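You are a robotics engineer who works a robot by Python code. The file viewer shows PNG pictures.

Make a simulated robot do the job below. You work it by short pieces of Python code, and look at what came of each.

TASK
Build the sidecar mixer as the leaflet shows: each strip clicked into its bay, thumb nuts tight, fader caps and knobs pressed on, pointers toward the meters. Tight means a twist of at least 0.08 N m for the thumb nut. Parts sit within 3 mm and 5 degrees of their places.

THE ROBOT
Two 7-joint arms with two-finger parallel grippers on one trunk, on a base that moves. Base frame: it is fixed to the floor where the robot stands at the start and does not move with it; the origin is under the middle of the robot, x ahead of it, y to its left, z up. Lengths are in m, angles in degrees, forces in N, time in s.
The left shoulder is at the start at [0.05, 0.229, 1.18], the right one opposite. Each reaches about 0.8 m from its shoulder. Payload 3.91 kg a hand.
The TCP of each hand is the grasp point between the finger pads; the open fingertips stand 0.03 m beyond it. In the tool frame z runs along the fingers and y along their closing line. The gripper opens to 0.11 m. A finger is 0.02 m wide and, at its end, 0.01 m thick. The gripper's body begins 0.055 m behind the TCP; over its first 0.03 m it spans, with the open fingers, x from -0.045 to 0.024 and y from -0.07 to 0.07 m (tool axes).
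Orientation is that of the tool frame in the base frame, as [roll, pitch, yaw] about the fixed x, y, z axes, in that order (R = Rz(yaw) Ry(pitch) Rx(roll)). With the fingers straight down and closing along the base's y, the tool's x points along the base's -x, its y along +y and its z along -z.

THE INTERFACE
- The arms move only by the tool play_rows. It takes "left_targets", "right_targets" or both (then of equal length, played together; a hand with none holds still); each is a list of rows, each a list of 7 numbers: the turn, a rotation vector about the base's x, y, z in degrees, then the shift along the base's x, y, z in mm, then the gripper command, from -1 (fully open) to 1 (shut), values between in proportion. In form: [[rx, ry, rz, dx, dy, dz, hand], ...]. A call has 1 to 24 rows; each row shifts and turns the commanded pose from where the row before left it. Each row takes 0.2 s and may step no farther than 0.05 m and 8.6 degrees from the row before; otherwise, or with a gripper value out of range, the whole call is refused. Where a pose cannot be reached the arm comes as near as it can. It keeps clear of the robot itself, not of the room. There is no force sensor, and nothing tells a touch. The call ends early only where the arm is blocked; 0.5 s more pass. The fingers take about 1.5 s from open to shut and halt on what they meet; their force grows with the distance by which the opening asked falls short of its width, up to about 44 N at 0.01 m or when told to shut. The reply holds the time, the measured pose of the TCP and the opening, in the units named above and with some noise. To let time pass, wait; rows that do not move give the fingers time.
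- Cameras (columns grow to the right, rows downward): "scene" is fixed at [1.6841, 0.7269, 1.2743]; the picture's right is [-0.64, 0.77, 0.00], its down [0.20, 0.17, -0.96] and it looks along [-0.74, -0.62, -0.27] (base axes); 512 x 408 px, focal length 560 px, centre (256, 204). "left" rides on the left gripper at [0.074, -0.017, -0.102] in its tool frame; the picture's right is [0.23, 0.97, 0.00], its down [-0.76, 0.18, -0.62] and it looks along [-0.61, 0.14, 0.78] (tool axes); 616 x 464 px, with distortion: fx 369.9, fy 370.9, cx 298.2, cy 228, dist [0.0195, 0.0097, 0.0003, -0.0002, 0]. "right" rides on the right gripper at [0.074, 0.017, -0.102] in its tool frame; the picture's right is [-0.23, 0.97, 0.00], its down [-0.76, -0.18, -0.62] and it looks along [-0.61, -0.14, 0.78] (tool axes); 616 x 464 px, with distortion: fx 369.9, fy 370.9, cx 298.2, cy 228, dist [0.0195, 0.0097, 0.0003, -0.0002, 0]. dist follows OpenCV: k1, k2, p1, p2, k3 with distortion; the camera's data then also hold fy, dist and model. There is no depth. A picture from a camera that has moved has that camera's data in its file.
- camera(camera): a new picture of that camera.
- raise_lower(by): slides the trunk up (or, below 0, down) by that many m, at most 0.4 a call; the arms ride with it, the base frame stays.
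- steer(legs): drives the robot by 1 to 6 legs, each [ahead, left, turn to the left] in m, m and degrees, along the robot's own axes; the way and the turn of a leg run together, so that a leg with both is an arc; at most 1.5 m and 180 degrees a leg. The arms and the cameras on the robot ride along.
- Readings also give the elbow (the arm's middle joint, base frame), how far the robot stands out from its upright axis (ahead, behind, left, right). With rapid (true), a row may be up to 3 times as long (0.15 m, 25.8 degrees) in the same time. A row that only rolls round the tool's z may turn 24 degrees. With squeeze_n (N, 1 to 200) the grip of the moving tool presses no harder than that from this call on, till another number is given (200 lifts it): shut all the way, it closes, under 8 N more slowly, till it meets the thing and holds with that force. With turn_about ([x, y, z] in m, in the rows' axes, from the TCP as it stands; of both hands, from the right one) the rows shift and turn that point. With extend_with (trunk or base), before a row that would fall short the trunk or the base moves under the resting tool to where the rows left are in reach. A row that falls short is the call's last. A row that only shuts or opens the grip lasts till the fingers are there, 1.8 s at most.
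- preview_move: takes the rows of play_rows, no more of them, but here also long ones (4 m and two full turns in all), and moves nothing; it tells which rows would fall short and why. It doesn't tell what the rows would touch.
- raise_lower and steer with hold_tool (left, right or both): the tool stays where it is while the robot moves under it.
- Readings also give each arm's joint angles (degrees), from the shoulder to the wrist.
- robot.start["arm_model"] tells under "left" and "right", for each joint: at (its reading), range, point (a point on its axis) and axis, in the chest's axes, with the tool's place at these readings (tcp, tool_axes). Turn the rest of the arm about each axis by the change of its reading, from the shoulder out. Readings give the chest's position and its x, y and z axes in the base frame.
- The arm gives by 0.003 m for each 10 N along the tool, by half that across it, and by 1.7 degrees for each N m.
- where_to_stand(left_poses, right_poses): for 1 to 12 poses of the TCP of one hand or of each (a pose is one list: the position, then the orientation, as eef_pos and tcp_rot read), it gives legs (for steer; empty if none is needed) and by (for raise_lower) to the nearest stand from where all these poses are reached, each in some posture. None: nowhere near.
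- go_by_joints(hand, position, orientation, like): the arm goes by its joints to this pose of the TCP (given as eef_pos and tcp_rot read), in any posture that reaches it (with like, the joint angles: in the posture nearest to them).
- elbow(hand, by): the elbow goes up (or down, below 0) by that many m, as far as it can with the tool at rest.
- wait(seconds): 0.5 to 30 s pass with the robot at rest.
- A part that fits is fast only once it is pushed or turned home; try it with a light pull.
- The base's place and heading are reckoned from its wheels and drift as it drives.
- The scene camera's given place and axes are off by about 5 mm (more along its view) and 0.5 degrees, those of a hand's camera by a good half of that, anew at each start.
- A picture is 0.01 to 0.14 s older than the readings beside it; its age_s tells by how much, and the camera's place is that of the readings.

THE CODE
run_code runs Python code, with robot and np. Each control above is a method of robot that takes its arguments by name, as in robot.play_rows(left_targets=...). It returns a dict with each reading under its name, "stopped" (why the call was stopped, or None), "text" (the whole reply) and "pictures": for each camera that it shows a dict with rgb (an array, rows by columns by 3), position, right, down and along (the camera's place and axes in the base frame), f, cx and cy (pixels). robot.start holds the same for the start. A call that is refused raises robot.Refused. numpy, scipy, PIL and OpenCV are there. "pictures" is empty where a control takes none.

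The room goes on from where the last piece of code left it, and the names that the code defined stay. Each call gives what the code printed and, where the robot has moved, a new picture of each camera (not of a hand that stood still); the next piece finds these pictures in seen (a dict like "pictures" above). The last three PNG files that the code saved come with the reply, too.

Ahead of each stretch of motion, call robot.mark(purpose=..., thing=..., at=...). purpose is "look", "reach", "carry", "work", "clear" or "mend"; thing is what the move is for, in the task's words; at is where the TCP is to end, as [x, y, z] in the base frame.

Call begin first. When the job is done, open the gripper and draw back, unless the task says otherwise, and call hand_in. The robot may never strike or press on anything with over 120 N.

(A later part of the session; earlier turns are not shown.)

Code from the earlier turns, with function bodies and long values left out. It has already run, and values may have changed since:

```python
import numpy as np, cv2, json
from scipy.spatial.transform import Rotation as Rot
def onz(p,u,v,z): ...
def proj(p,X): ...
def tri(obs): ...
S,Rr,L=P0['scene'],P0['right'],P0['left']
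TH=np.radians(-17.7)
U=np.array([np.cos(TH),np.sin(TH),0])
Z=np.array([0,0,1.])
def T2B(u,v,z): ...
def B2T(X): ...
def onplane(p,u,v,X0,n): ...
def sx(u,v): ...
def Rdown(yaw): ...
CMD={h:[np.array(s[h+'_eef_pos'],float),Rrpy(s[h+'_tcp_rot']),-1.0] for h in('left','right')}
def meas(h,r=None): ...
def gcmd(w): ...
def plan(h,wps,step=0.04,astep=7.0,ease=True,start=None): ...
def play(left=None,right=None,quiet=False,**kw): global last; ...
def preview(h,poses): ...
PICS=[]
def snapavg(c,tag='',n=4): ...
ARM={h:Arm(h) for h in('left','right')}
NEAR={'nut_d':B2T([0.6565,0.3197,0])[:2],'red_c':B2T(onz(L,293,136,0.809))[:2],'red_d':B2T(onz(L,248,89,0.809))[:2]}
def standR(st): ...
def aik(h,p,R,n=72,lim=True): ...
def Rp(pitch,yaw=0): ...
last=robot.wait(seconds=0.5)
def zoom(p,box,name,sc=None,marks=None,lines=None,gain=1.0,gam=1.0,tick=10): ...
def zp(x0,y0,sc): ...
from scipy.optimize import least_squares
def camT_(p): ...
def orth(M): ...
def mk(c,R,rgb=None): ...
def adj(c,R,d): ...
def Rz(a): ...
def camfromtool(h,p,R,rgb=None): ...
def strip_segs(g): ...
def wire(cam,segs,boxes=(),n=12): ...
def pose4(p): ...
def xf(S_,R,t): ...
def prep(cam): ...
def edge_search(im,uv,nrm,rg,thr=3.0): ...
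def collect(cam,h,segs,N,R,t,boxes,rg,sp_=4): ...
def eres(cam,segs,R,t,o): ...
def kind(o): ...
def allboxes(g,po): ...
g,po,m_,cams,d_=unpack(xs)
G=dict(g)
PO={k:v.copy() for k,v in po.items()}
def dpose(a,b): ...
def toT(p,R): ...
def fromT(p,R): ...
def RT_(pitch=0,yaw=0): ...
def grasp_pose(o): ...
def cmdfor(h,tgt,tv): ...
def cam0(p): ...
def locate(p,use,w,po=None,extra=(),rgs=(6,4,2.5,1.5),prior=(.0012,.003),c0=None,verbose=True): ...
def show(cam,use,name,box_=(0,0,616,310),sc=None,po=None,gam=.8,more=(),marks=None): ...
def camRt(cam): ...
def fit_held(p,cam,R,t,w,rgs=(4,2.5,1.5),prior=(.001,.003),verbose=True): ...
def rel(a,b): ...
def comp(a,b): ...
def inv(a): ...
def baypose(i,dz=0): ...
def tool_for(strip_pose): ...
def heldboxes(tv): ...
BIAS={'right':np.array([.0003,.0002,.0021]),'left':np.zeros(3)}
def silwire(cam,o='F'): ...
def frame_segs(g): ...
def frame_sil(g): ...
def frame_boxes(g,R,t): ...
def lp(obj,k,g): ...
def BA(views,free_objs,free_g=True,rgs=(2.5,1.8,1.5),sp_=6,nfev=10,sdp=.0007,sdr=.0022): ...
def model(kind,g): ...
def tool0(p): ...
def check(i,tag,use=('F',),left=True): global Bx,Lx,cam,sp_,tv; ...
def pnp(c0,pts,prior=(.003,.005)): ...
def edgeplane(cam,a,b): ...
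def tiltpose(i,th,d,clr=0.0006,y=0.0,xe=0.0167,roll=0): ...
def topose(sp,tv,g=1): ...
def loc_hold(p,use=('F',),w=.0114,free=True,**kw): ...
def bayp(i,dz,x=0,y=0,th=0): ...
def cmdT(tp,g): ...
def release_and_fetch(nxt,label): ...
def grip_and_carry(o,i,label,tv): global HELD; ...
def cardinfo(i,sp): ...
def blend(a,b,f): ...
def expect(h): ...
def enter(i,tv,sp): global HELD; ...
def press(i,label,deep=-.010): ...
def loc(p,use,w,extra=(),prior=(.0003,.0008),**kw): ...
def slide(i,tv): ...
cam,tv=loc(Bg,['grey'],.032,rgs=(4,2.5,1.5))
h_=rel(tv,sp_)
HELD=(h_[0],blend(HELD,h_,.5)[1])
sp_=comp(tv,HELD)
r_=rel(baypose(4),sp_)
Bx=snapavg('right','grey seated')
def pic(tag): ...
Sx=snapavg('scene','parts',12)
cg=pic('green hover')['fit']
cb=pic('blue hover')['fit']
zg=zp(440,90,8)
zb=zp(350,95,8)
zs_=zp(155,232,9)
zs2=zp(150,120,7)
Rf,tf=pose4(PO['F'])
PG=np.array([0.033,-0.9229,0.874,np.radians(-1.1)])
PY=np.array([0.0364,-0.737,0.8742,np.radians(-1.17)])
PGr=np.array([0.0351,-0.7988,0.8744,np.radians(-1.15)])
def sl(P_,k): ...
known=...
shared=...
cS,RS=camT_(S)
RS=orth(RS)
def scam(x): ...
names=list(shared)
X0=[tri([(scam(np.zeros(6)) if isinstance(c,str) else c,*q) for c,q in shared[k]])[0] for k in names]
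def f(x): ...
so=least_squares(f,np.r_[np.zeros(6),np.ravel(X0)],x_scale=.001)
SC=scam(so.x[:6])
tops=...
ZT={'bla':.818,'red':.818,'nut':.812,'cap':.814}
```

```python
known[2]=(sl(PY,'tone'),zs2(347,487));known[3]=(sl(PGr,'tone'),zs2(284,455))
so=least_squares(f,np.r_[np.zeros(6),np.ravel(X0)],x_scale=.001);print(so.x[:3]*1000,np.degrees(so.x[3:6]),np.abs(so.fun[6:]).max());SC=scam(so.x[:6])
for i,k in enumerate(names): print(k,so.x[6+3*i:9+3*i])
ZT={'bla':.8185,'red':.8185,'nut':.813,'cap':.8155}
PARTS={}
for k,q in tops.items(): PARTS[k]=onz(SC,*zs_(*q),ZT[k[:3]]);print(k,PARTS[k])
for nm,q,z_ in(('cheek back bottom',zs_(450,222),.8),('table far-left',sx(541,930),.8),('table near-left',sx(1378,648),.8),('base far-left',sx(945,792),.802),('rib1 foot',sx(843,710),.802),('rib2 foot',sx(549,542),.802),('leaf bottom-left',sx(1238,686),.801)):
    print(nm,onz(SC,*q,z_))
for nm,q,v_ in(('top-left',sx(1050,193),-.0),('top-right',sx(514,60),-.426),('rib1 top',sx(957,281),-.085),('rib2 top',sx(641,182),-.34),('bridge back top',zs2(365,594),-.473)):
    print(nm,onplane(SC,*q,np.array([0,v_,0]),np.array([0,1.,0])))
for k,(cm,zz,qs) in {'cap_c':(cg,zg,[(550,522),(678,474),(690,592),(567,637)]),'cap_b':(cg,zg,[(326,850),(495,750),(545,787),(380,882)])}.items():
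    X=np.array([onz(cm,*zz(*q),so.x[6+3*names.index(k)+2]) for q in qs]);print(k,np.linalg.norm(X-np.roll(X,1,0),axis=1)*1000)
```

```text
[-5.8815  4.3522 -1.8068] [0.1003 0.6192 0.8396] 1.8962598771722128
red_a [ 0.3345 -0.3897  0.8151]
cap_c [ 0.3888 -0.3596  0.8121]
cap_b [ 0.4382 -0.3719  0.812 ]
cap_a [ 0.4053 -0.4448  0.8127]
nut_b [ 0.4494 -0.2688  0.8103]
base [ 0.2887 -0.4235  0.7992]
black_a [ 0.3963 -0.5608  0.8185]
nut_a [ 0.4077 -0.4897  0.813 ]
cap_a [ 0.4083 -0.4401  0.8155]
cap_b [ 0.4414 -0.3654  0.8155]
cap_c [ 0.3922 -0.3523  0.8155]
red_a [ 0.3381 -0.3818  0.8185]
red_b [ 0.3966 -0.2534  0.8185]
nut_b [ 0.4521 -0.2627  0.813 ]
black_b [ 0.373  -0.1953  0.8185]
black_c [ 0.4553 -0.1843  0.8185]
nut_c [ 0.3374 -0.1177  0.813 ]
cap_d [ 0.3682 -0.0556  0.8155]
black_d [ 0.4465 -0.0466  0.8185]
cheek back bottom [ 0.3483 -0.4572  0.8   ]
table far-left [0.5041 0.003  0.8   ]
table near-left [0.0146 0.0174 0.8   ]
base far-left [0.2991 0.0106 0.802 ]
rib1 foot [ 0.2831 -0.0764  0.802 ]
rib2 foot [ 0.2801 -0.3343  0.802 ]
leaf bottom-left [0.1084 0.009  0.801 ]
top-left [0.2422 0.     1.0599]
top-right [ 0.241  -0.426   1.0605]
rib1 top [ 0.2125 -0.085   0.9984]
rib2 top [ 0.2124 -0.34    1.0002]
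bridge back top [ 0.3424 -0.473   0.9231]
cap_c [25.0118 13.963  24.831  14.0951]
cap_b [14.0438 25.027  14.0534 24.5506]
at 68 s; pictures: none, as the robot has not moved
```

```python
for k in PARTS: PARTS[k]=PARTS[k]+np.array([-.003,-.006,0])
for i,k in enumerate(names):
    if k in PARTS: PARTS[k][:2]=so.x[6+3*i:8+3*i]
for k,v in NEAR.items(): PARTS[k]=np.r_[v,ZT[k[:3]]]
LB0=np.array([0.097,0,0.8]);LBd=np.array([0.147,0,0.262]);LBl=np.linalg.norm(LBd);LBd=LBd/LBl
def dbox(X,lo,hi): return np.linalg.norm(np.maximum(np.maximum(np.array(lo)-X,X-np.array(hi)),0),axis=1)
def dleaf(X):
    a=np.clip((X-LB0)@LBd,0,LBl);C=LB0+a[:,None]*LBd;C[:,1]=np.clip(X[:,1],-0.427,0.008);return np.linalg.norm(X-C,axis=1)-.002
def dseg(X,a,b):
    t=np.clip((X-a)@(b-a)/((b-a)@(b-a)),0,1);return np.linalg.norm(X-(a+t[:,None]*(b-a)),axis=1)
def drib(X,v):
    P2=X[:,[0,2]];a,b,c=np.array([.097,.8]),np.array([.285,.8]),np.array([.213,1.0])
    d=np.minimum(np.minimum(dseg(P2,a,b),dseg(P2,b,c)),dseg(P2,c,a));cr=lambda p,q:(q[0]-p[0])*(P2[:,1]-p[1])-(q[1]-p[1])*(P2[:,0]-p[0])
    d[(cr(a,b)>0)&(cr(b,c)>0)&(cr(c,a)>0)]=0;return np.hypot(d,X[:,1]-v)-.003
PLACED={}
def denv(X,skip=(),small=True):
    Rf,tf=pose4(PO['F']);Y=(X-tf)@Rf
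    D={'leaflet':dleaf(X),'rib1':drib(X,-.08),'rib2':drib(X,-.338),'bench':dbox(X,[.503,-1.3,.8],[1.2,-.34,.856]),'uv':dbox(X,[.543,-.79,.85],[.95,-.415,1.19]),
       'bridge':dbox(Y,[.259,-.094,0],[.295,.094,.054]),'rack':dbox(X,[.04,-.96,.8],[.285,-.70,.873])}
    if small:
        D['frame']=dbox(Y,[-.033,-.107,-.07],[.297,.107,.0035]);D['table']=dbox(X,[-.01,-.96,.76],[.505,.01,.7995])
        Yb=Y.copy();Yb[:,1]=(Y[:,1]+.092)%.046-.023;out=np.abs(Y[:,1])>.092;Yb[out,1]=np.abs(Y[out,1])-.069
        D['handles']=dbox(Yb,[.102,-.006,0],[.141,.006,.027])
        for k,p in {**PARTS,**PLACED}.items():
            if k in skip: continue
            r={'bla':.0095,'red':.0095,'nut':.0085,'cap':.0145}[k[:3]];D[k]=np.hypot(np.maximum(np.hypot(X[:,0]-p[0],X[:,1]-p[1])-r,0),np.maximum(X[:,2]-p[2],0))
    return {k:v for k,v in D.items() if k not in skip}
def gpts(lo,hi,st=.012):
    ax=[np.linspace(a,b,max(2,int(np.ceil((b-a)/st))+1)) for a,b in zip(lo,hi)];Q=np.stack(np.meshgrid(*ax,indexing='ij'),-1).reshape(-1,3)
    return Q[(np.isclose(Q,lo)|np.isclose(Q,hi)).any(1)]
BODYP=np.vstack([gpts([-.024,-.056,-.105],[.024,.056,-.055]),gpts([-.045,-.03,-.1],[-.024,.03,-.055])])
def handpts(h,w):
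    sg=-1 if h=='left' else 1
    F_=np.vstack([gpts([-.01,w/2,.01],[.01,w/2+.011,.03],.005),gpts([-.011,w/2,-.055],[.011,w/2+.019,.01],.008)]);F_=np.vstack([F_,F_*[1,-1,1]])
    sph=np.array([[0,0,-.125,.042],[0,0,-.155,.042],[0,0,-.19,.046],[.082,sg*.019,-.112,.022],[.06,sg*.015,-.125,.015],[.065,sg*.015,-.145,.012]])
    return F_,np.vstack([np.c_[BODYP,np.zeros(len(BODYP))],sph])
def handclear(h,p,R,w,skip=()):
    F_,B_=handpts(h,w);a=denv(F_@R.T+p,tuple(skip)+('table','frame'));b=denv(B_[:,:3]@R.T+p,skip)
    a={k:v.min() for k,v in a.items()};b={k:(v-B_[:,3]).min() for k,v in b.items()}
    ka=min(a,key=a.get);kb=min(b,key=b.get);return (round(a[ka]*1000),ka),(round(b[kb]*1000),kb)
def armclear(Sh,El,Wr):
    f=np.linspace(0,1,14)[:,None];X=np.vstack([Sh+f*(El-Sh),El+f*(Wr-El)]);r=np.r_[np.linspace(.055,.048,14),np.linspace(.045,.038,14)]
    return min((v-r).min() for v in denv(X,small=False).values())
def clear(h,st,q):
    p,R,P,A=ARM[h].fk(q);Q=P@standR(st).T+np.array([st[0],st[1],st[3]]);return armclear(Q[1],Q[3],Q[5]),Q[3]
def elbows(Sh,Wr,n=36):
    d=np.linalg.norm(Wr-Sh);a,b=.3106,.3007
    if d>.606: return None
    x=(a*a-b*b+d*d)/(2*d);r=np.sqrt(a*a-x*x);e=(Wr-Sh)/d;lft=np.cross(Z,e);lft/=np.linalg.norm(lft);upv=np.cross(e,lft)
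    return [Sh+x*e+r*(np.cos(t)*lft+np.sin(t)*upv) for t in np.radians([0,20,40,60,80])],d
tg={k:[v[0],v[1],.832] for k,v in PARTS.items() if k not in NEAR}
tg.update({'nut1':[.052,-.491,.905],'nut4':[.049,-.629,.905],'gain1':[.268,-.495,.908],'tone1':[.225,-.494,.908],'gain4':[.266,-.633,.908]})
for sv in(-.22,-.26,-.30,-.34):
  for su in(-.035,-.01):
    Sh=np.array([su,sv,1.28]);out=[]
    for k,X in tg.items():
        e=elbows(Sh,np.array(X)+[0,0,.19])
        out.append((k,None) if e is None else (k,[round(armclear(Sh,E_,np.array(X)+[0,0,.19])*1000) for E_ in e[0]],round(e[1],3)))
    print('shoulder',su,sv)
    for o in out:
        if o[1] is None or o[1][2]<35 or o[2]>.585: print('   ',o)
```

```text
shoulder -0.035 -0.22
    ('black_a', None)
    ('nut_c', [-34, -8, 13, 27, 35], np.float64(0.461))
    ('cap_d', [-25, 1, 23, 41, 52], np.float64(0.502))
shoulder -0.01 -0.22
    ('black_a', [22, 37, 47, 54, 59], np.float64(0.591))
    ('nut_c', [-34, -5, 17, 31, 40], np.float64(0.441))
    ('cap_d', [-25, 4, 28, 46, 59], np.float64(0.482))
shoulder -0.035 -0.26
    ('black_a', [16, 34, 47, 57, 65], np.float64(0.587))
    ('nut_c', [-33, -12, 8, 23, 32], np.float64(0.471))
    ('cap_d', [-25, -3, 18, 36, 48], np.float64(0.516))
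shoulder -0.01 -0.26
    ('nut_c', [-34, -10, 11, 27, 37], np.float64(0.451))
    ('cap_d', [-25, 0, 23, 42, 54], np.float64(0.497))
shoulder -0.035 -0.3
    ('red_a', [-10, 18, 33, 38, 39], np.float64(0.459))
    ('black_b', [-20, 9, 34, 50, 60], np.float64(0.49))
    ('nut_c', [-32, -16, 3, 20, 29], np.float64(0.484))
    ('cap_d', [-24, -6, 14, 31, 43], np.float64(0.532))
    ('black_d', [6, 21, 35, 47, 55], np.float64(0.597))
shoulder -0.01 -0.3
    ('nut_c', [-31, -14, 6, 23, 34], np.float64(0.465))
    ('cap_d', [-25, -4, 18, 37, 49], np.float64(0.514))
shoulder -0.035 -0.34
    ('red_a', [-16, 13, 30, 37, 40], np.float64(0.453))
    ('black_b', [-23, 5, 28, 46, 57], np.float64(0.5))
    ('nut_c', [-34, -19, -1, 15, 26], np.float64(0.5))
    ('cap_d', [-24, -8, 9, 25, 37], np.float64(0.552))
    ('black_d', None)
shoulder -0.01 -0.34
    ('black_b', [-22, 8, 33, 52, 63], np.float64(0.48))
    ('nut_c', [-34, -18, 2, 19, 30], np.float64(0.482))
    ('cap_d', [-24, -6, 14, 31, 44], np.float64(0.534))
    ('black_d', [7, 23, 39, 52, 61], np.float64(0.596))
at 68 s; pictures: none, as the robot has not moved
```

```python
STB=(-0.228,-0.369,-50.,1.283)
def robot2T(st,p,R,dz=0): Rs=standR(st);return Rs@np.array(p)+[st[0],st[1],dz],Rs@R
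best=[]
for yw in(30,40,50):
  for pt in(10,20,30):
    pr=np.array([0.34,-0.25,1.0]);Rr_=RT_(pt,yw)
    Q=aik('right',pr-[0,0,1.18],Rr_);Q=Q[(Q[:,5]>0)&(np.abs(Q[:,2]+88)<12)]
    cm=camfromtool('right',*robot2T(STB,pr,Rr_,.103))
    print(yw,pt,Q[0].round() if len(Q) else None,proj(cm,[[.05,-.49,.88],[.05,-.63,.88],[.267,-.495,.89],[.267,-.633,.89]]).round().tolist())
```

```text
30 10 [  98.   74.  -97.  136.  -93.   81. -148.] [[776.0, 38.0], [568.0, 128.0], [724.0, 208.0], [583.0, 250.0]]
30 20 None [[797.0, -30.0], [566.0, 74.0], [708.0, 150.0], [568.0, 194.0]]
30 30 None [[839.0, -116.0], [571.0, 14.0], [703.0, 90.0], [559.0, 138.0]]
40 10 [  99.   75.  -98.  135.  -92.   79. -159.] [[685.0, 116.0], [520.0, 166.0], [631.0, 253.0], [517.0, 277.0]]
40 20 None [[687.0, 58.0], [515.0, 114.0], [613.0, 195.0], [503.0, 222.0]]
40 30 None [[699.0, -8.0], [513.0, 58.0], [603.0, 138.0], [492.0, 167.0]]
50 10 [  99.   75.  -99.  135.  -90.   79. -170.] [[613.0, 169.0], [476.0, 194.0], [555.0, 284.0], [459.0, 297.0]]
50 20 [  77.   82.  -77.  138.  -93.   72. -175.] [[606.0, 115.0], [468.0, 143.0], [538.0, 226.0], [446.0, 241.0]]
50 30 None [[607.0, 57.0], [463.0, 90.0], [526.0, 170.0], [435.0, 187.0]]
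at 68 s; pictures: none, as the robot has not moved
```

```python
pm,_=meas('right');R0=CMD['right'][1];p0=CMD['right'][0].copy();p0[2]=pm[2];gw=gcmd(.032)
park=np.array([0.34,-0.27,1.05])
robot.mark(purpose='clear',thing='grey MASTER strip',at=list(park))
play(right=[(p0,R0,1.0),(p0,R0,gw)],quiet=True)
mid=T2B(0.03,-0.615,1.0)
play(right=plan('right',[(p0+[0,0,.026],R0,gw),(p0+[0,0,.045]-U*.02,R0,gw),(mid,Rp(12,2),-1)],step=.036))
Bf=snapavg('right','all strips');S4=['blue','green','yellow','grey']
cam,tv=loc(Bf,['F']+S4,.11,rgs=(4,2.5,1.5))
zoom(Bf,(200,0,616,300),'a.png',sc=3,gam=.9);show(cam,['F']+S4,'b.png',(200,0,616,300),3)
```

```text
right t 70.6 pos [ 0.4499 -0.2182  0.9982] T [ 0.0286 -0.6144  0.9982] err mm [-1.2  1.  -1.8] deg [-0.09  0.03  0.08] open 0.11 q [85.4, 52.5, -84.6, 114.7, -103.5, 90.3, -102.7] elbowT [-0.082 -0.906  1.172] stop None
locate n 803 med px 0.19 corr [ 0.26 -0.12 -0.2 ] [ 0.03 -0.17  0.08] sd mm [0.13 0.13 0.08]
  vis-meas [ 0.53  0.04  0.06  0.03 -0.17  0.08]
at 71 s; pictures: scene, right, a.png, b.png
```

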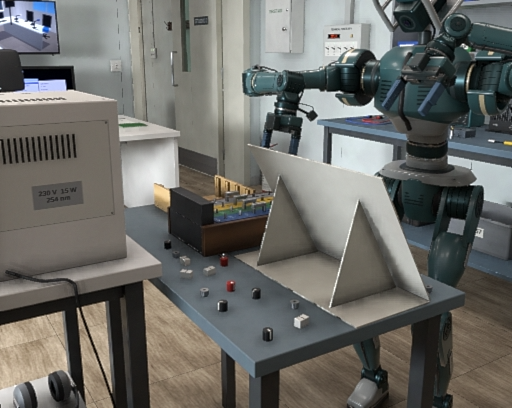

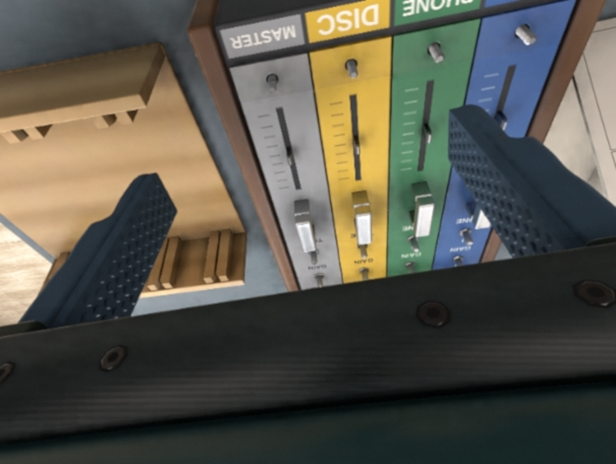

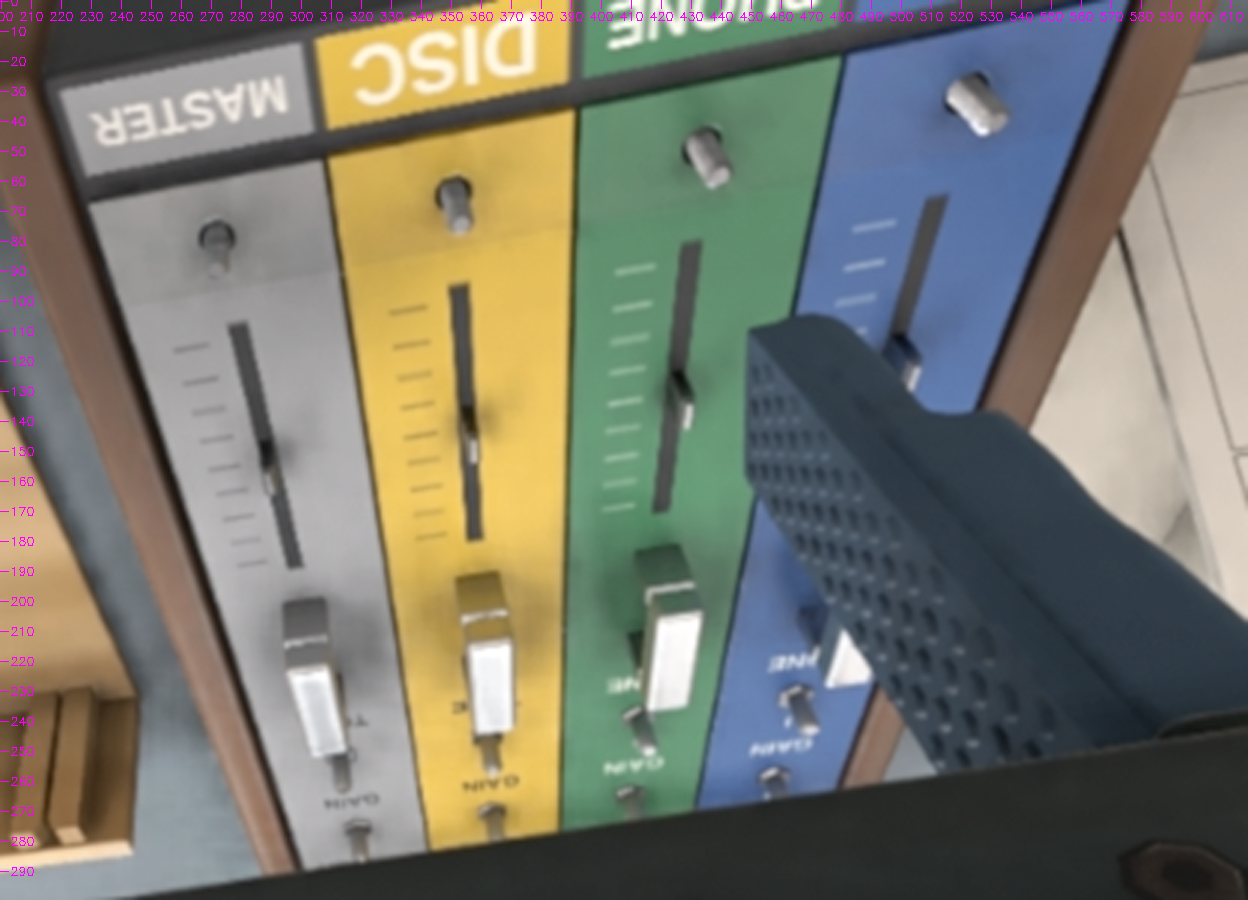

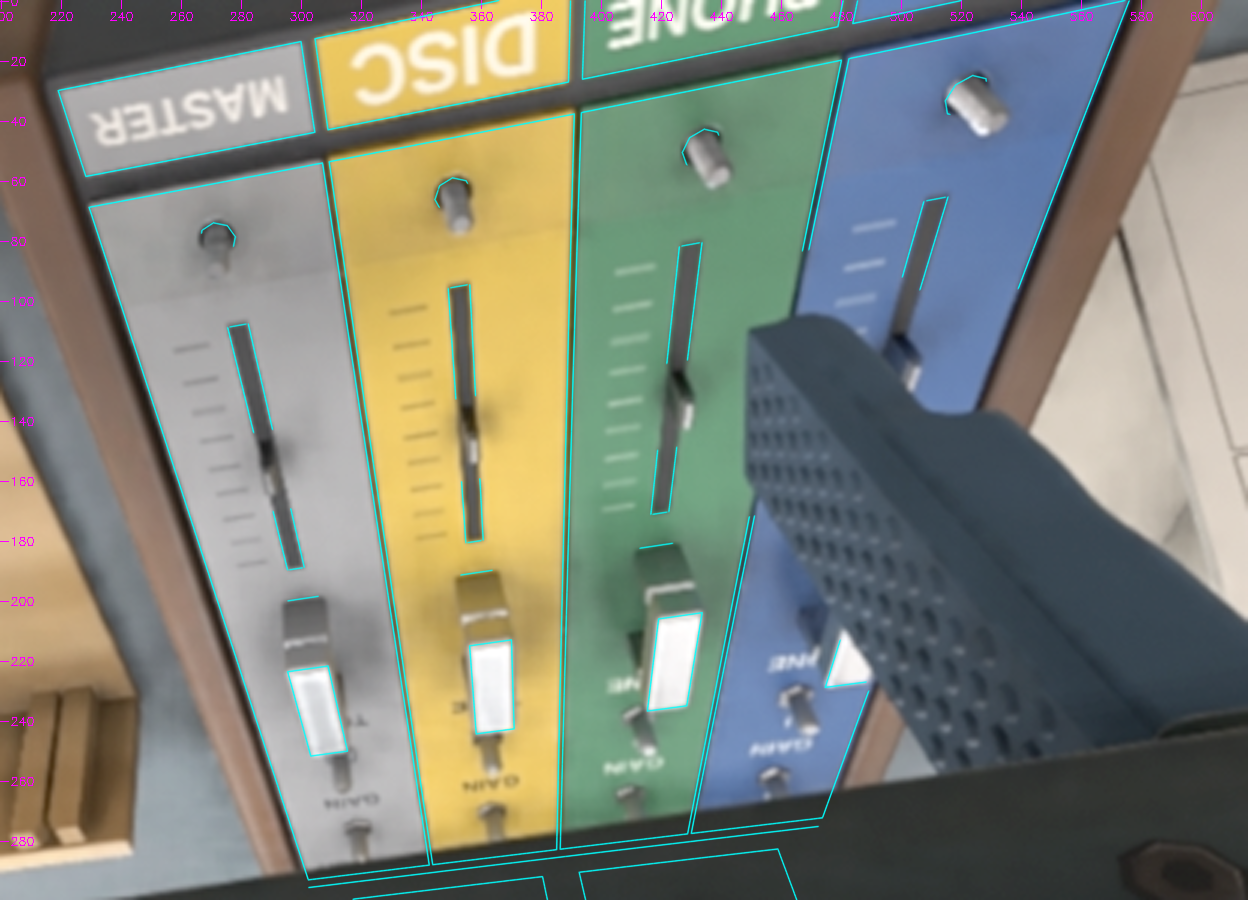

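```python
play(right=plan('right',[(park,Rot.from_matrix(RT_(8,-8)),-1)]))
for p in PICS+[Rr,L]:
    if 'meas' in p: p['measT']=toT(*p['meas']);p['ep']=0
EPN=0
def arc_leg(stT):
    x,y,hd=last['robot x, y, heading'];tb=T2B(stT[0],stT[1],0);th=np.radians(stT[2]+np.degrees(TH)-hd)
    d=(Rz(-np.radians(hd))@(tb-[x,y,0]))[:2]
    Vm=np.eye(2) if abs(th)<1e-4 else np.array([[np.sin(th),-(1-np.cos(th))],[1-np.cos(th),np.sin(th)]])/th
    a=np.linalg.solve(Vm,d);return [float(a[0]),float(a[1]),float(np.degrees(th))]
def resync():
    for h in('left','right'): CMD[h][0],CMD[h][1]=meas(h)
leg=arc_leg(STB);print(leg)
robot.mark(purpose='reach',thing='thumb nut behind the mixer',at=list(T2B(*PARTS['nut_a'][:2],.83)))
last=robot.raise_lower(by=0.10);print(last['text'])
```

```text
right t 72.1 pos [ 0.3408 -0.2704  1.0476] T [-0.0595 -0.6973  1.0476] err mm [ 0.8 -0.4 -2.4] deg [ 0.08 -0.11 -0.29] open 0.11 q [89.3, 73.0, -77.3, 134.7, -89.3, 95.9, -110.3] elbowT [-0.157 -0.992  1.188] stop None
[0.19275506774579776, 0.24506346753825173, -67.8]
time: 73.8
left_eef_pos: [0.4827, 0.1723, 1.2614]
left_tcp_rot: [-179.8, 38.2, 156.6]
left_opening: 0.11
left_joint angles: [108.4, 55.9, -86.4, 117.6, -96.6, 72.4, -138.1]
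left_elbow: [0.2275, 0.4747, 1.3439]
right_eef_pos: [0.3412, -0.2701, 1.1442]
right_tcp_rot: [-180.0, 8.0, 172.2]
right_opening: 0.11
right_joint angles: [90.7, 73.1, -79.0, 134.7, -89.1, 95.4, -110.8]
right_elbow: [0.1628, -0.5231, 1.2858]
trunk travel left (down, up): [-0.503, 0.0]
robot x, y, heading: [0.0006, 0.0027, 0.1]
stands out: [0.533, 0.295, 0.536, 0.582]
chest position: [-0.0011, 0.0013, 1.2822]
chest axes: [[1.0, 0.0, -0.0002], [0.0, 1.0, 0.0], [0.0002, 0.0, 1.0]]
at 74 s; pictures: scene, right, left
```

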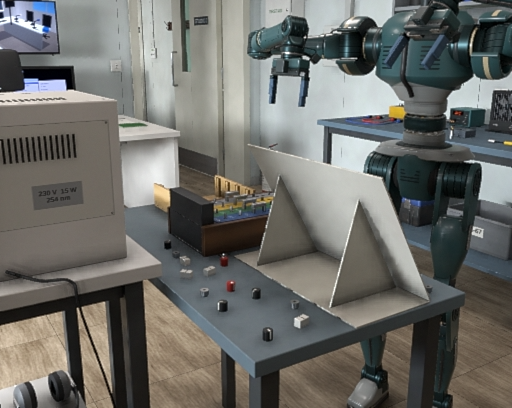

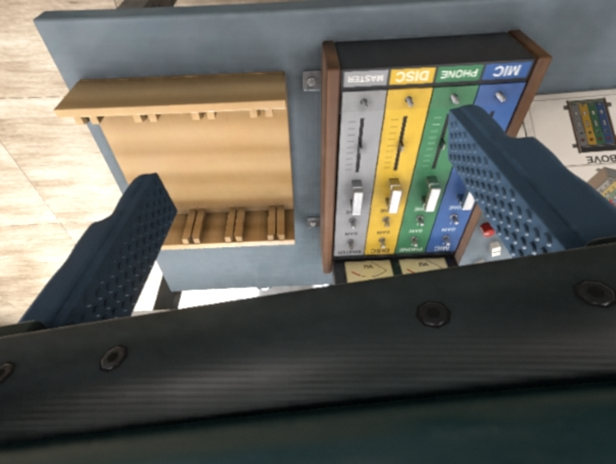

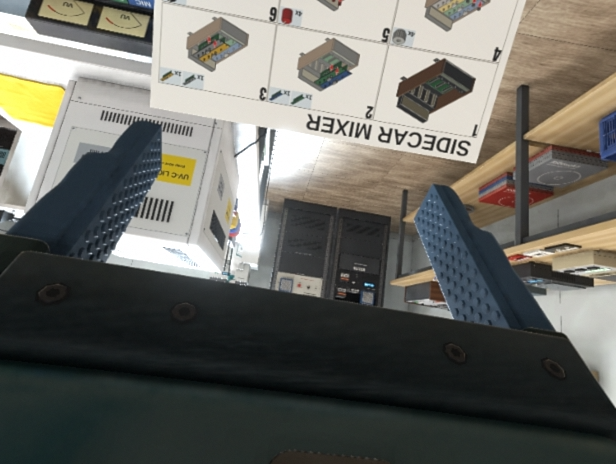

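```python
Sx=snapavg('scene','legs',3)
for q in((482,180),(466,215),(462,240),(461,255)): print(q,onplane(S,*q,np.zeros(3),np.array([1.,0,0])))
Lu=snapavg('left','uv');Lu['meas']=meas('left')
last=robot.steer(legs=[leg]);print(last['text']);resync();EPN=1
x,y,hd=last['robot x, y, heading'];print(B2T([x,y,0]),hd-np.degrees(TH))
```

```text
(482, 180) [0.     0.1925 0.8974]
(466, 215) [0.     0.1562 0.7814]
(462, 240) [0.     0.1519 0.699 ]
(461, 255) [0.     0.1537 0.6495]
time: 81.0
left_eef_pos: [0.6282, -0.2399, 1.2602]
left_tcp_rot: [-179.9, 38.1, 96.1]
left_opening: 0.11
left_joint angles: [108.4, 55.8, -86.3, 117.6, -96.6, 72.4, -138.2]
left_elbow: [0.7632, 0.131, 1.3442]
right_eef_pos: [0.1724, -0.3346, 1.1458]
right_tcp_rot: [-180.0, 8.1, 111.8]
right_opening: 0.11
right_joint angles: [90.8, 73.0, -78.9, 134.6, -89.0, 95.4, -110.8]
right_elbow: [-0.1327, -0.2976, 1.2897]
trunk travel left (down, up): [-0.502, 0.001]
robot x, y, heading: [0.2395, 0.0964, -60.2]
stands out: [0.533, 0.295, 0.536, 0.582]
chest position: [0.2393, 0.0966, 1.2823]
chest axes: [[0.4945, -0.8692, 0.0], [0.8692, 0.4945, 0.0], [0.0, 0.0, 1.0]]
stopped in leg 1: the robot was blocked (the scanner: something stands in the base's way); the commanded pose is now the measured one
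[-0.2675 -0.3787  0.    ] -42.5
at 81 s; pictures: scene, right, left
```

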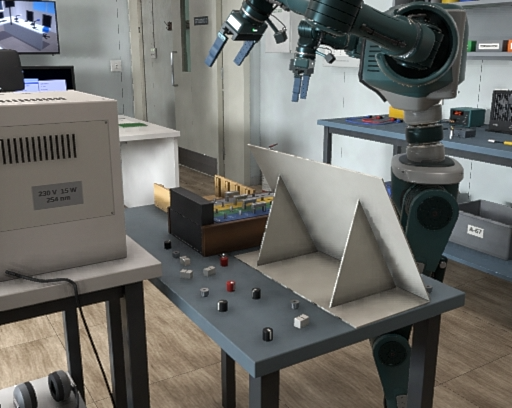

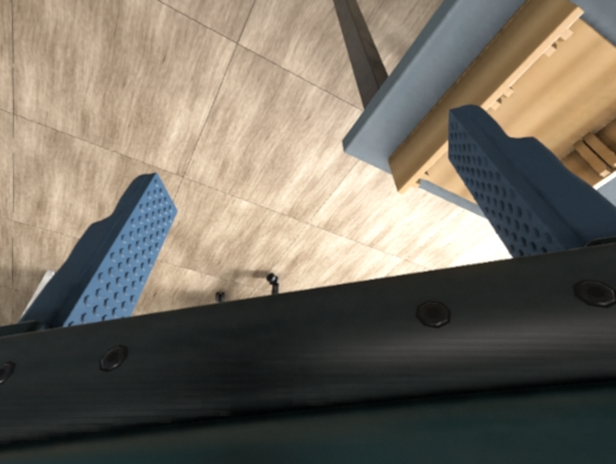

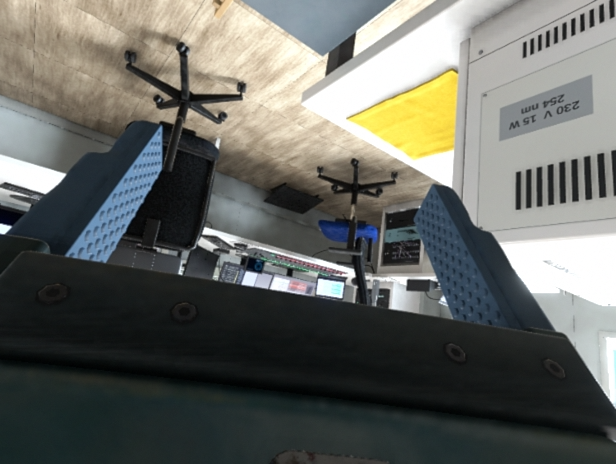

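```python
def standT():
    x,y,hd=last['robot x, y, heading'];b=B2T([x,y,0]);return (b[0],b[1],hd-np.degrees(TH),last['chest position'][2])
def wts(keys,yaw=60,z=.832):
    r=robot.where_to_stand(left_poses=[list(T2B(*PARTS[k][:2],z))+[180,0,180+np.degrees(TH)+yaw] for k in keys])
    st=np.array(standT());txt=r['text'].replace('\n',' ')
    if r.get('legs') is not None:
        for a,l,t in r['legs']:
            th=np.radians(t);Vm=np.eye(2) if abs(th)<1e-4 else np.array([[np.sin(th),-(1-np.cos(th))],[1-np.cos(th),np.sin(th)]])/th
            st[:2]+=standR(st)[:2,:2]@Vm@[a,l];st[2]+=t
    print(keys,txt,'->',st.round(3),'shoulder',(st[:2]+standR(st)[:2,:2]@[.05,.229]).round(3))
for ks in(['nut_a'],['nut_b'],['nut_c'],['black_a'],['black_d'],['black_c'],['black_a','black_d'],['black_a','black_d','black_c','nut_b','nut_a']): wts(ks)
Sx=snapavg('scene','stand',4);zoom(Sx,(330,100,512,408),'a.png',sc=4,gam=.8,tick=20)
```

```text
['nut_a'] legs: [[0.0, 0.0, -30.0]] by: -0.1 -> [ -0.268  -0.379 -72.5     1.282] shoulder [-0.034 -0.357]
['nut_b'] legs: [[0.0, 0.075, 0.0]] by: -0.2 -> [ -0.217  -0.323 -42.5     1.282] shoulder [-0.025 -0.188]
['nut_c'] legs: [] by: -0.1 -> [ -0.268  -0.379 -42.5     1.282] shoulder [-0.076 -0.244]
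['black_a'] legs: [[0.075, -0.075, 0.0], [0.0, 0.0, -15.0]] by: -0.1 -> [ -0.263  -0.485 -57.5     1.282] shoulder [-0.043 -0.404]
['black_d'] legs: [[0.0, 0.075, 0.0]] by: -0.2 -> [ -0.217  -0.323 -42.5     1.282] shoulder [-0.025 -0.188]
['black_c'] legs: [[0.0, 0.075, 0.0]] by: -0.2 -> [ -0.217  -0.323 -42.5     1.282] shoulder [-0.025 -0.188]
['black_a', 'black_d'] legs: [[0.0, 0.075, 0.0], [0.0, 0.0, -30.0]] by: -0.2 -> [ -0.217  -0.323 -72.5     1.282] shoulder [ 0.017 -0.302]
['black_a', 'black_d', 'black_c', 'nut_b', 'nut_a'] legs: [[0.0, 0.075, 0.0], [0.0, 0.0, -30.0]] by: -0.2 -> [ -0.217  -0.323 -72.5     1.282] shoulder [ 0.017 -0.302]
at 81 s; pictures: scene, a.png
```

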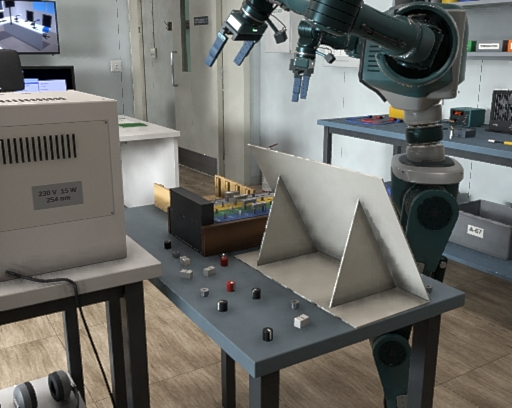

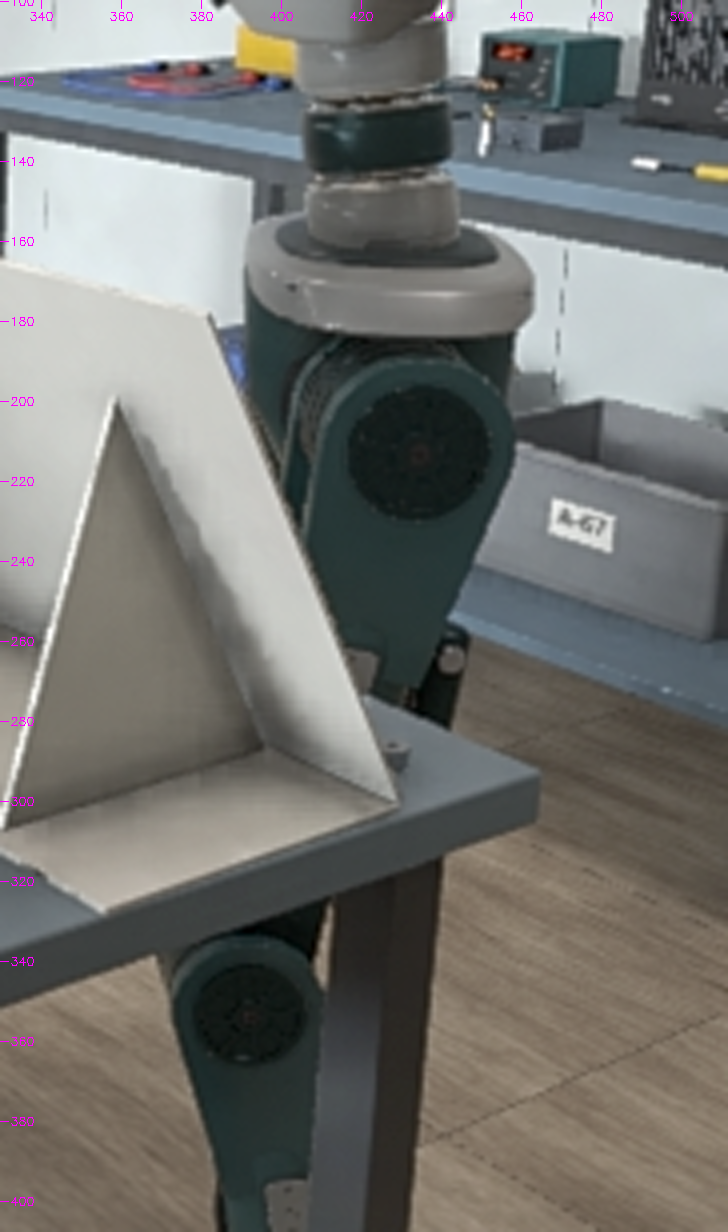

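```python
def fam(h,st,X,yaw=0,n=72):
    Rs=standR(st);p=Rs.T@(np.array(X)-[st[0],st[1],st[3]]);R=Rs.T@Rdown(yaw).as_matrix()
    Q=aik(h,p,R,n);return Q[(Q[:,5]>0)]
def evalstand(st,keys=None):
    print('==',st,'shoulder',(np.array(st[:2])+standR(st)[:2,:2]@[.05,.229]).round(3))
    for k,X in tg.items():
        if keys and k not in keys: continue
        F=fam('left',st,X);F=F[(F[:,2]<30)&(F[:,0]>-40)]
        if not len(F): print('  ',k,'--');continue
        c=[clear('left',st,q) for q in F];cc=np.array([x[0] for x in c]);i=cc.argmax();j=np.lexsort((np.abs(F[:,2]+90)+.3*np.abs(F[:,0]-70),))[0]
        print('  %-8s best %3.0f z%.2f %s | natural %3.0f z%.2f %s'%(k,cc[i]*1000,c[i][1][2],F[i].round().astype(int),cc[j]*1000,c[j][1][2],F[j].round().astype(int)))
ks=['black_a','nut_a','red_a','red_b','black_b','black_c','nut_c','cap_d','black_d','nut1','gain1']
for st in((-.25,-.315,-65,1.283),(-.262,-.28,-72,1.283),(-.245,-.345,-55,1.283)): evalstand(st,ks)
```

```text
== (-0.25, -0.315, -65, 1.283) shoulder [-0.021 -0.264]
  black_a  best  66 z1.22 [  79   42 -139   47  -49   46 -124] | natural  38 z1.17 [  59   48  -88   47  -90   60 -117]
  nut_a    best  75 z1.24 [  82   54 -141   59  -56   41 -123] | natural  60 z1.19 [  59   60  -95   59  -86   55 -117]
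  red_a    best  39 z1.27 [  90   75 -145   90  -90   35  -99] | natural  34 z1.23 [  47   80  -92   90 -100   46 -101]
  red_b    best  14 z1.17 [ -40   63   17   81 -108   62 -133] | natural -43 z1.05 [ 160  143 -143   81 -138   87 -149]
  black_b  best  64 z1.30 [ -31   98  -44   86  -52   18 -149] | natural  59 z1.29 [  21   95  -89   86  -68   24 -139]
  black_c  best  95 z1.26 [  61   87 -127   61  -44   36 -164] | natural  92 z1.25 [  10   87  -71   61  -51   38 -162]
  nut_c    best  39 z1.31 [-31 101 -61  89  13  10 147] | natural  36 z1.31 [   9   99  -93   89  -30   12 -176]
  cap_d    best  59 z1.29 [-37  97 -63  75  26  22 134] | natural  57 z1.29 [-10  96 -85  75  14  21 142]
  black_d  best  86 z1.24 [  36   86 -130   48    7   39  152] | natural  84 z1.24 [  9  87 -99  48   0  38 156]
  nut1     best 114 z1.29 [  96   42 -141  128 -120   51  -20] | natural  48 z1.17 [  52   57  -91  128 -127   78  -40]
  gain1    best  35 z1.29 [  98   68 -136  102  -96   51  -80] | natural  28 z1.24 [  67   73  -97  102 -104   63  -82]
== (-0.262, -0.28, -72, 1.283) shoulder [-0.029 -0.257]
  black_a  best  60 z1.22 [  77   45 -143   41  -40   46 -129] | natural  36 z1.18 [  59   52  -92   41  -82   59 -120]
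  nut_a    best  71 z1.24 [  79   59 -139   55  -53   42 -126] | natural  55 z1.19 [  53   64  -89   55  -84   55 -119]
  red_a    best  38 z1.27 [  88   81 -142   88  -88   36 -102] | natural  35 z1.24 [  41   84  -88   88  -95   43 -102]
  red_b    best  76 z1.28 [ -19   94  -48   79  -60   28 -139] | natural  73 z1.28 [  40   93 -102   79  -66   31 -136]
  black_b  best  65 z1.31 [ -33  100  -50   84  -23   15 -169] | natural  62 z1.30 [  10   97  -85   84  -49   19 -151]
  black_c  best  95 z1.26 [ -11   89  -59   59  -35   35 -169] | natural  95 z1.26 [ -11   89  -59   59  -35   35 -169]
  nut_c    best  39 z1.31 [-40 101 -61  88  47  15 122] | natural  38 z1.31 [ -1  99 -92  88  14  11 148]
  cap_d    best  58 z1.29 [-20  95 -85  74  36  25 129] | natural  58 z1.29 [-20  95 -85  74  36  25 129]
  black_d  best  83 z1.24 [   9   85 -114   46   22   41  147] | natural  83 z1.24 [-13  85 -87  46  16  40 150]
  nut1     best 115 z1.29 [  96   50 -141  126 -119   51  -23] | natural  61 z1.19 [  53   62  -90  126 -124   75  -39]
  gain1    best  34 z1.28 [  99   74 -136  100  -95   52  -82] | natural  30 z1.25 [  71   78 -102  100 -100   60  -83]
== (-0.245, -0.345, -55, 1.283) shoulder [-0.029 -0.255]
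  black_a  best  57 z1.21 [  79   29 -143   40  -44   48 -128] | natural  28 z1.16 [  63   36  -92   40  -91   62 -120]
  nut_a    best  71 z1.24 [  83   41 -144   55  -51   42 -127] | natural  47 z1.18 [  61   50  -93   55  -91   59 -119]
  red_a    best  37 z1.26 [  87   65 -140   88  -89   37 -101] | natural  28 z1.21 [  55   71  -95   88 -102   51 -103]
  red_b    best  68 z1.26 [  86   79 -141   79  -76   36 -132] | natural  59 z1.24 [  52   82 -100   79  -85   42 -130]
  black_b  best  45 z1.26 [ -36   88  -16   84  -85   37 -134] | natural -36 z1.04 [ 161  145 -145   84 -141   89 -157]
  black_c  best  89 z1.25 [  76   77 -139   59  -49   38 -162] | natural  75 z1.23 [  42   80  -92   59  -66   45 -156]
  nut_c    best  33 z1.31 [ -39  101  -40   88  -44   14 -163] | natural  26 z1.29 [  28   96  -96   88  -71   23 -146]
  cap_d    best  50 z1.29 [-32  96 -50  74 -21  22 169] | natural  45 z1.29 [  31   95 -105   74  -41   26 -178]
  black_d  best  77 z1.24 [  61   81 -142   47  -15   40  163] | natural  69 z1.23 [ 20  84 -88  47 -35  42 172]
  nut1     best 124 z1.31 [  98   29 -144  126 -118   47  -21] | natural  38 z1.15 [  53   49  -92  126 -127   82  -44]
  gain1    best  36 z1.30 [  99   54 -139  100  -92   48  -82] | natural  24 z1.22 [  66   63  -94  100 -106   67  -85]
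at 81 s; pictures: none, as the robot has not moved
```

```python
STB=(-0.252,-0.315,-65.,1.283)
leg=arc_leg(STB);print(leg)
last=robot.steer(legs=[leg]);print(last['text']);resync()
st=standT();print(st,(np.array(st[:2])+standR(st)[:2,:2]@[.05,.229]).round(3))
```

```text
[-0.042427357900892894, 0.05050056360678486, -22.5]
time: 85.0
left_eef_pos: [0.5809, -0.274, 1.2606]
left_tcp_rot: [-179.9, 38.2, 86.9]
left_opening: 0.11
left_joint angles: [108.4, 55.8, -86.3, 117.6, -96.6, 72.4, -138.2]
left_elbow: [0.7769, 0.0687, 1.3436]
right_eef_pos: [0.1153, -0.2934, 1.1453]
right_tcp_rot: [180.0, 8.1, 102.4]
right_opening: 0.11
right_joint angles: [90.8, 73.0, -78.9, 134.6, -89.0, 95.4, -110.8]
right_elbow: [-0.1797, -0.2059, 1.288]
trunk travel left (down, up): [-0.502, 0.001]
robot x, y, heading: [0.2516, 0.1203, -69.8]
stands out: [0.533, 0.295, 0.536, 0.582]
chest position: [0.2522, 0.1201, 1.2825]
chest axes: [[0.3454, -0.9384, 0.0], [0.9384, 0.3454, 0.0], [0.0, 0.0, 1.0]]
stopped in leg 1: the robot was blocked (the scanner: something stands in the base's way); the commanded pose is now the measured one
(np.float64(-0.26327709707419583), np.float64(-0.3522184409655243), np.float64(-52.099999999999994), 1.2825) [-0.052 -0.251]
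at 85 s; pictures: scene, right, left
```

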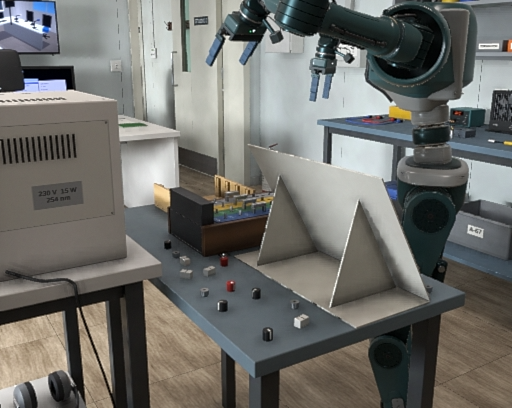

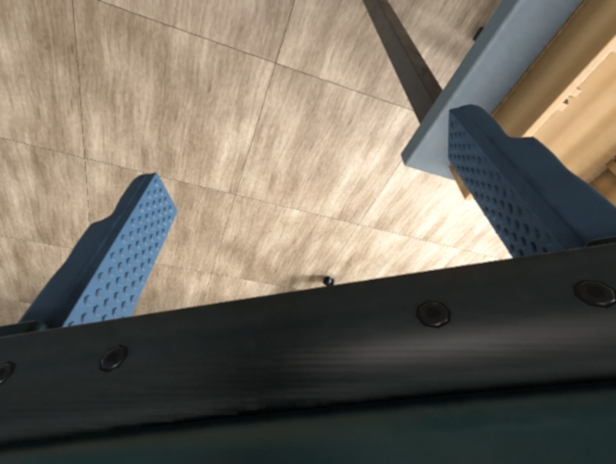

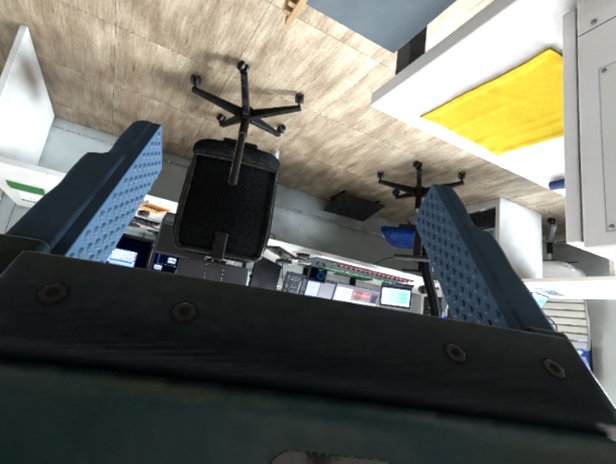

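```python
ST=standT()
cgh=pic('grey hover')['fit'];Rf,tf=pose4(PO['F'])
print('bridge back',[(Rf.T@(onz(cgh,*q,tf[2]+G['bt'])-tf)).round(4) for q in((400,267),(560,241))])
for k in PARTS:
    if k in NEAR: continue
    out=[]
    for yw in range(-45,286,15):
        a,b=handclear('left',np.r_[PARTS[k][:2],.8325],Rz(np.radians(yw))@RT_(),.028,skip=(k,));out.append('%d:%d/%d'%(yw,a[0],b[0]))
    print(k,' '.join(out))
```

```text
bridge back [array([ 0.2955, -0.0233,  0.0533]), array([0.2928, 0.0939, 0.0533])]
black_a -45:17/-3 -30:22/-3 -15:29/-3 0:31/-3 15:28/-3 30:21/-3 45:16/-2 60:14/0 75:13/0 90:15/0 105:13/0 120:14/0 135:17/0 150:22/0 165:29/0 180:31/2 195:28/0 210:21/0 225:16/0 240:14/0 255:13/0 270:15/0 285:13/-2
nut_a -45:12/2 -30:8/-3 -15:7/-3 0:8/-3 15:7/-3 30:8/-3 45:13/1 60:20/0 75:23/0 90:25/1 105:23/0 120:19/0 135:12/2 150:8/4 165:7/7 180:8/12 195:7/6 210:8/4 225:13/1 240:20/0 255:23/0 270:25/1 285:23/0
cap_a -45:19/5 -30:13/9 -15:12/13 0:14/-1 15:12/-3 30:14/-3 45:20/2 60:26/17 75:31/14 90:30/4 105:30/7 120:25/9 135:19/5 150:13/9 165:12/12 180:14/13 195:12/18 210:14/16 225:20/13 240:26/10 255:31/14 270:30/4 285:30/7
cap_b -45:19/33 -30:24/33 -15:28/34 0:25/37 15:20/34 30:13/33 45:8/33 60:7/32 75:8/32 90:7/33 105:8/32 120:12/25 135:19/11 150:24/9 165:28/23 180:25/44 195:20/42 210:13/35 225:8/33 240:7/32 255:8/32 270:7/33 285:8/32
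cap_c -45:18/48 -30:20/46 -15:26/45 0:25/48 15:20/51 30:13/36 45:8/23 60:7/19 75:8/29 90:7/48 105:8/62 120:12/52 135:18/48 150:20/51 165:26/52 180:25/48 195:20/51 210:13/55 225:8/56 240:7/62 255:8/62 270:7/57 285:8/54
red_a -45:15/4 -30:16/9 -15:22/15 0:30/18 15:35/15 30:38/15 45:35/8 60:29/-3 75:21/-3 90:16/-2 105:15/12 120:16/23 135:15/17 150:16/15 165:22/15 180:30/18 195:35/15 210:38/15 225:35/19 240:29/20 255:21/22 270:16/27 285:15/21
red_b -45:28/73 -30:30/71 -15:23/69 0:19/69 15:20/65 30:20/69 45:19/69 60:16/69 75:18/69 90:17/69 105:17/69 120:21/69 135:28/69 150:30/69 165:23/69 180:19/69 195:20/69 210:20/69 225:19/69 240:16/69 255:18/71 270:17/73 285:17/73
nut_b -45:26/54 -30:33/49 -15:35/47 0:36/46 15:31/42 30:24/45 45:16/45 60:13/42 75:14/46 90:14/57 105:13/67 120:18/67 135:26/69 150:33/66 165:35/56 180:36/46 195:31/42 210:24/45 225:16/45 240:13/42 255:14/46 270:14/47 285:13/49
black_b -45:38/69 -30:30/69 -15:23/69 0:19/69 15:20/69 30:20/69 45:19/69 60:23/69 75:30/70 90:38/71 105:40/71 120:39/70 135:38/72 150:30/71 165:23/69 180:19/69 195:20/69 210:20/69 225:19/69 240:23/69 255:30/69 270:38/69 285:40/69
black_c -45:42/72 -30:37/73 -15:37/72 0:38/74 15:37/75 30:38/75 45:43/76 60:42/72 75:39/70 90:40/71 105:40/71 120:39/70 135:42/72 150:37/72 165:37/72 180:38/74 195:37/74 210:38/73 225:43/72 240:42/72 255:39/70 270:40/71 285:40/71
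nut_c -45:21/3 -30:23/2 -15:22/19 0:22/40 15:26/38 30:33/28 45:35/28 60:34/31 75:33/29 90:37/28 105:29/36 120:23/33 135:21/39 150:23/42 165:22/39 180:22/33 195:26/35 210:33/28 225:35/28 240:34/31 255:33/29 270:37/28 285:29/37
cap_d -45:28/49 -30:29/40 -15:28/25 0:28/22 15:33/33 30:40/52 45:44/63 60:38/52 75:35/46 90:36/50 105:36/51 120:30/46 135:28/49 150:29/53 165:28/54 180:28/60 195:33/61 210:40/56 225:44/53 240:38/52 255:35/46 270:36/50 285:36/51
black_d -45:34/73 -30:40/76 -15:48/80 0:53/82 15:53/82 30:47/80 45:39/76 60:33/73 75:30/72 90:32/72 105:31/72 120:31/72 135:34/73 150:40/73 165:48/73 180:53/74 195:53/74 210:47/73 225:39/73 240:33/73 255:30/72 270:32/72 285:31/72
at 85 s; pictures: none, as the robot has not moved
```

```python
def TL(u,v,z,yaw,g,pitch=0):
    pb,Rb=fromT(np.array([u,v,z])-OFFL,RT_(pitch,yaw));return (pb,Rb,g)
OFFL=np.zeros(3)
def simulate(h,poses,skip=(),verbose=True):
    A_=ARM[h];q=np.array(last[h+'_joint angles'],float);C=np.array(last['chest axes']).T;c=np.array(last['chest position'])
    if abs(np.degrees(np.arctan2(C[1,0],C[0,0]))-last['robot x, y, heading'][2])>3: C=C.T
    out=[]
    for i,(p,R,g) in enumerate(poses):
        q,ok=A_.ik(C.T@(p-c),C.T@R.as_matrix(),q);P_=np.array([B2T(C@x+c) for x in A_.fk(q)[2]])
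        a,b=handclear(h,*toT(p,R),(1-g)*.055,skip);out.append((i,ok,round(armclear(P_[1],P_[3],P_[5])*1000),a,b,round(A_.margin(q)),q.round().astype(int).tolist(),P_[3].round(3)))
    if verbose: print('sim: arm',min(o[2] for o in out),'fingers',min(o[3] for o in out),'body',min(o[4] for o in out),'joint margin',min(o[5] for o in out),'ok',all(o[1] for o in out),'end',out[-1][6],out[-1][7])
    return out
def snapavg(c,tag='',n=4):
    ps=[robot.camera(camera=c)['pictures'][c] for i in range(n)]
    p=dict(ps[0]);p['rgb']=np.mean([q['rgb'] for q in ps],0).round().astype(np.uint8)
    p['tag']=tag;p['cam']=c;p['ep']=EPN
    if c!='scene': p['cmd']=(CMD[c][0].copy(),CMD[c][1]);p['meas']=meas(c);p['measT']=toT(*p['meas']);p['cmdT']=toT(*p['cmd']);p['w']=last[c+'_opening']
    PICS.append(p);return p
def tool0(p): pm,Rm=p['measT'];return pm+BIAS[p['cam']],Rm
ps=plan('left',[TL(0.085,-0.565,1.04,-13,-1)]);simulate('left',ps);preview('left',ps)
play(left=ps)
C1=snapavg('left','cal1');zoom(C1,(100,0,500,310),'a.png',sc=3,gam=.9)
```

```text
sim: arm 161 fingers (117, 'leaflet') body (150, 'leaflet') joint margin 21 ok True end [90, 43, -100, 119, -95, 81, -65] [ 0.252 -0.319  1.278]
every row is in reach
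left t 87.9 pos [ 0.5186 -0.1867  1.0398] T [ 0.0844 -0.5635  1.0398] err mm [-0.1  1.6 -0.2] deg [0.02 0.22 0.  ] open 0.11 q [89.2, 43.4, -99.1, 118.8, -95.0, 81.7, -65.1] elbowT [ 0.253 -0.318  1.277] stop None
at 88 s; pictures: scene, left, a.png
```

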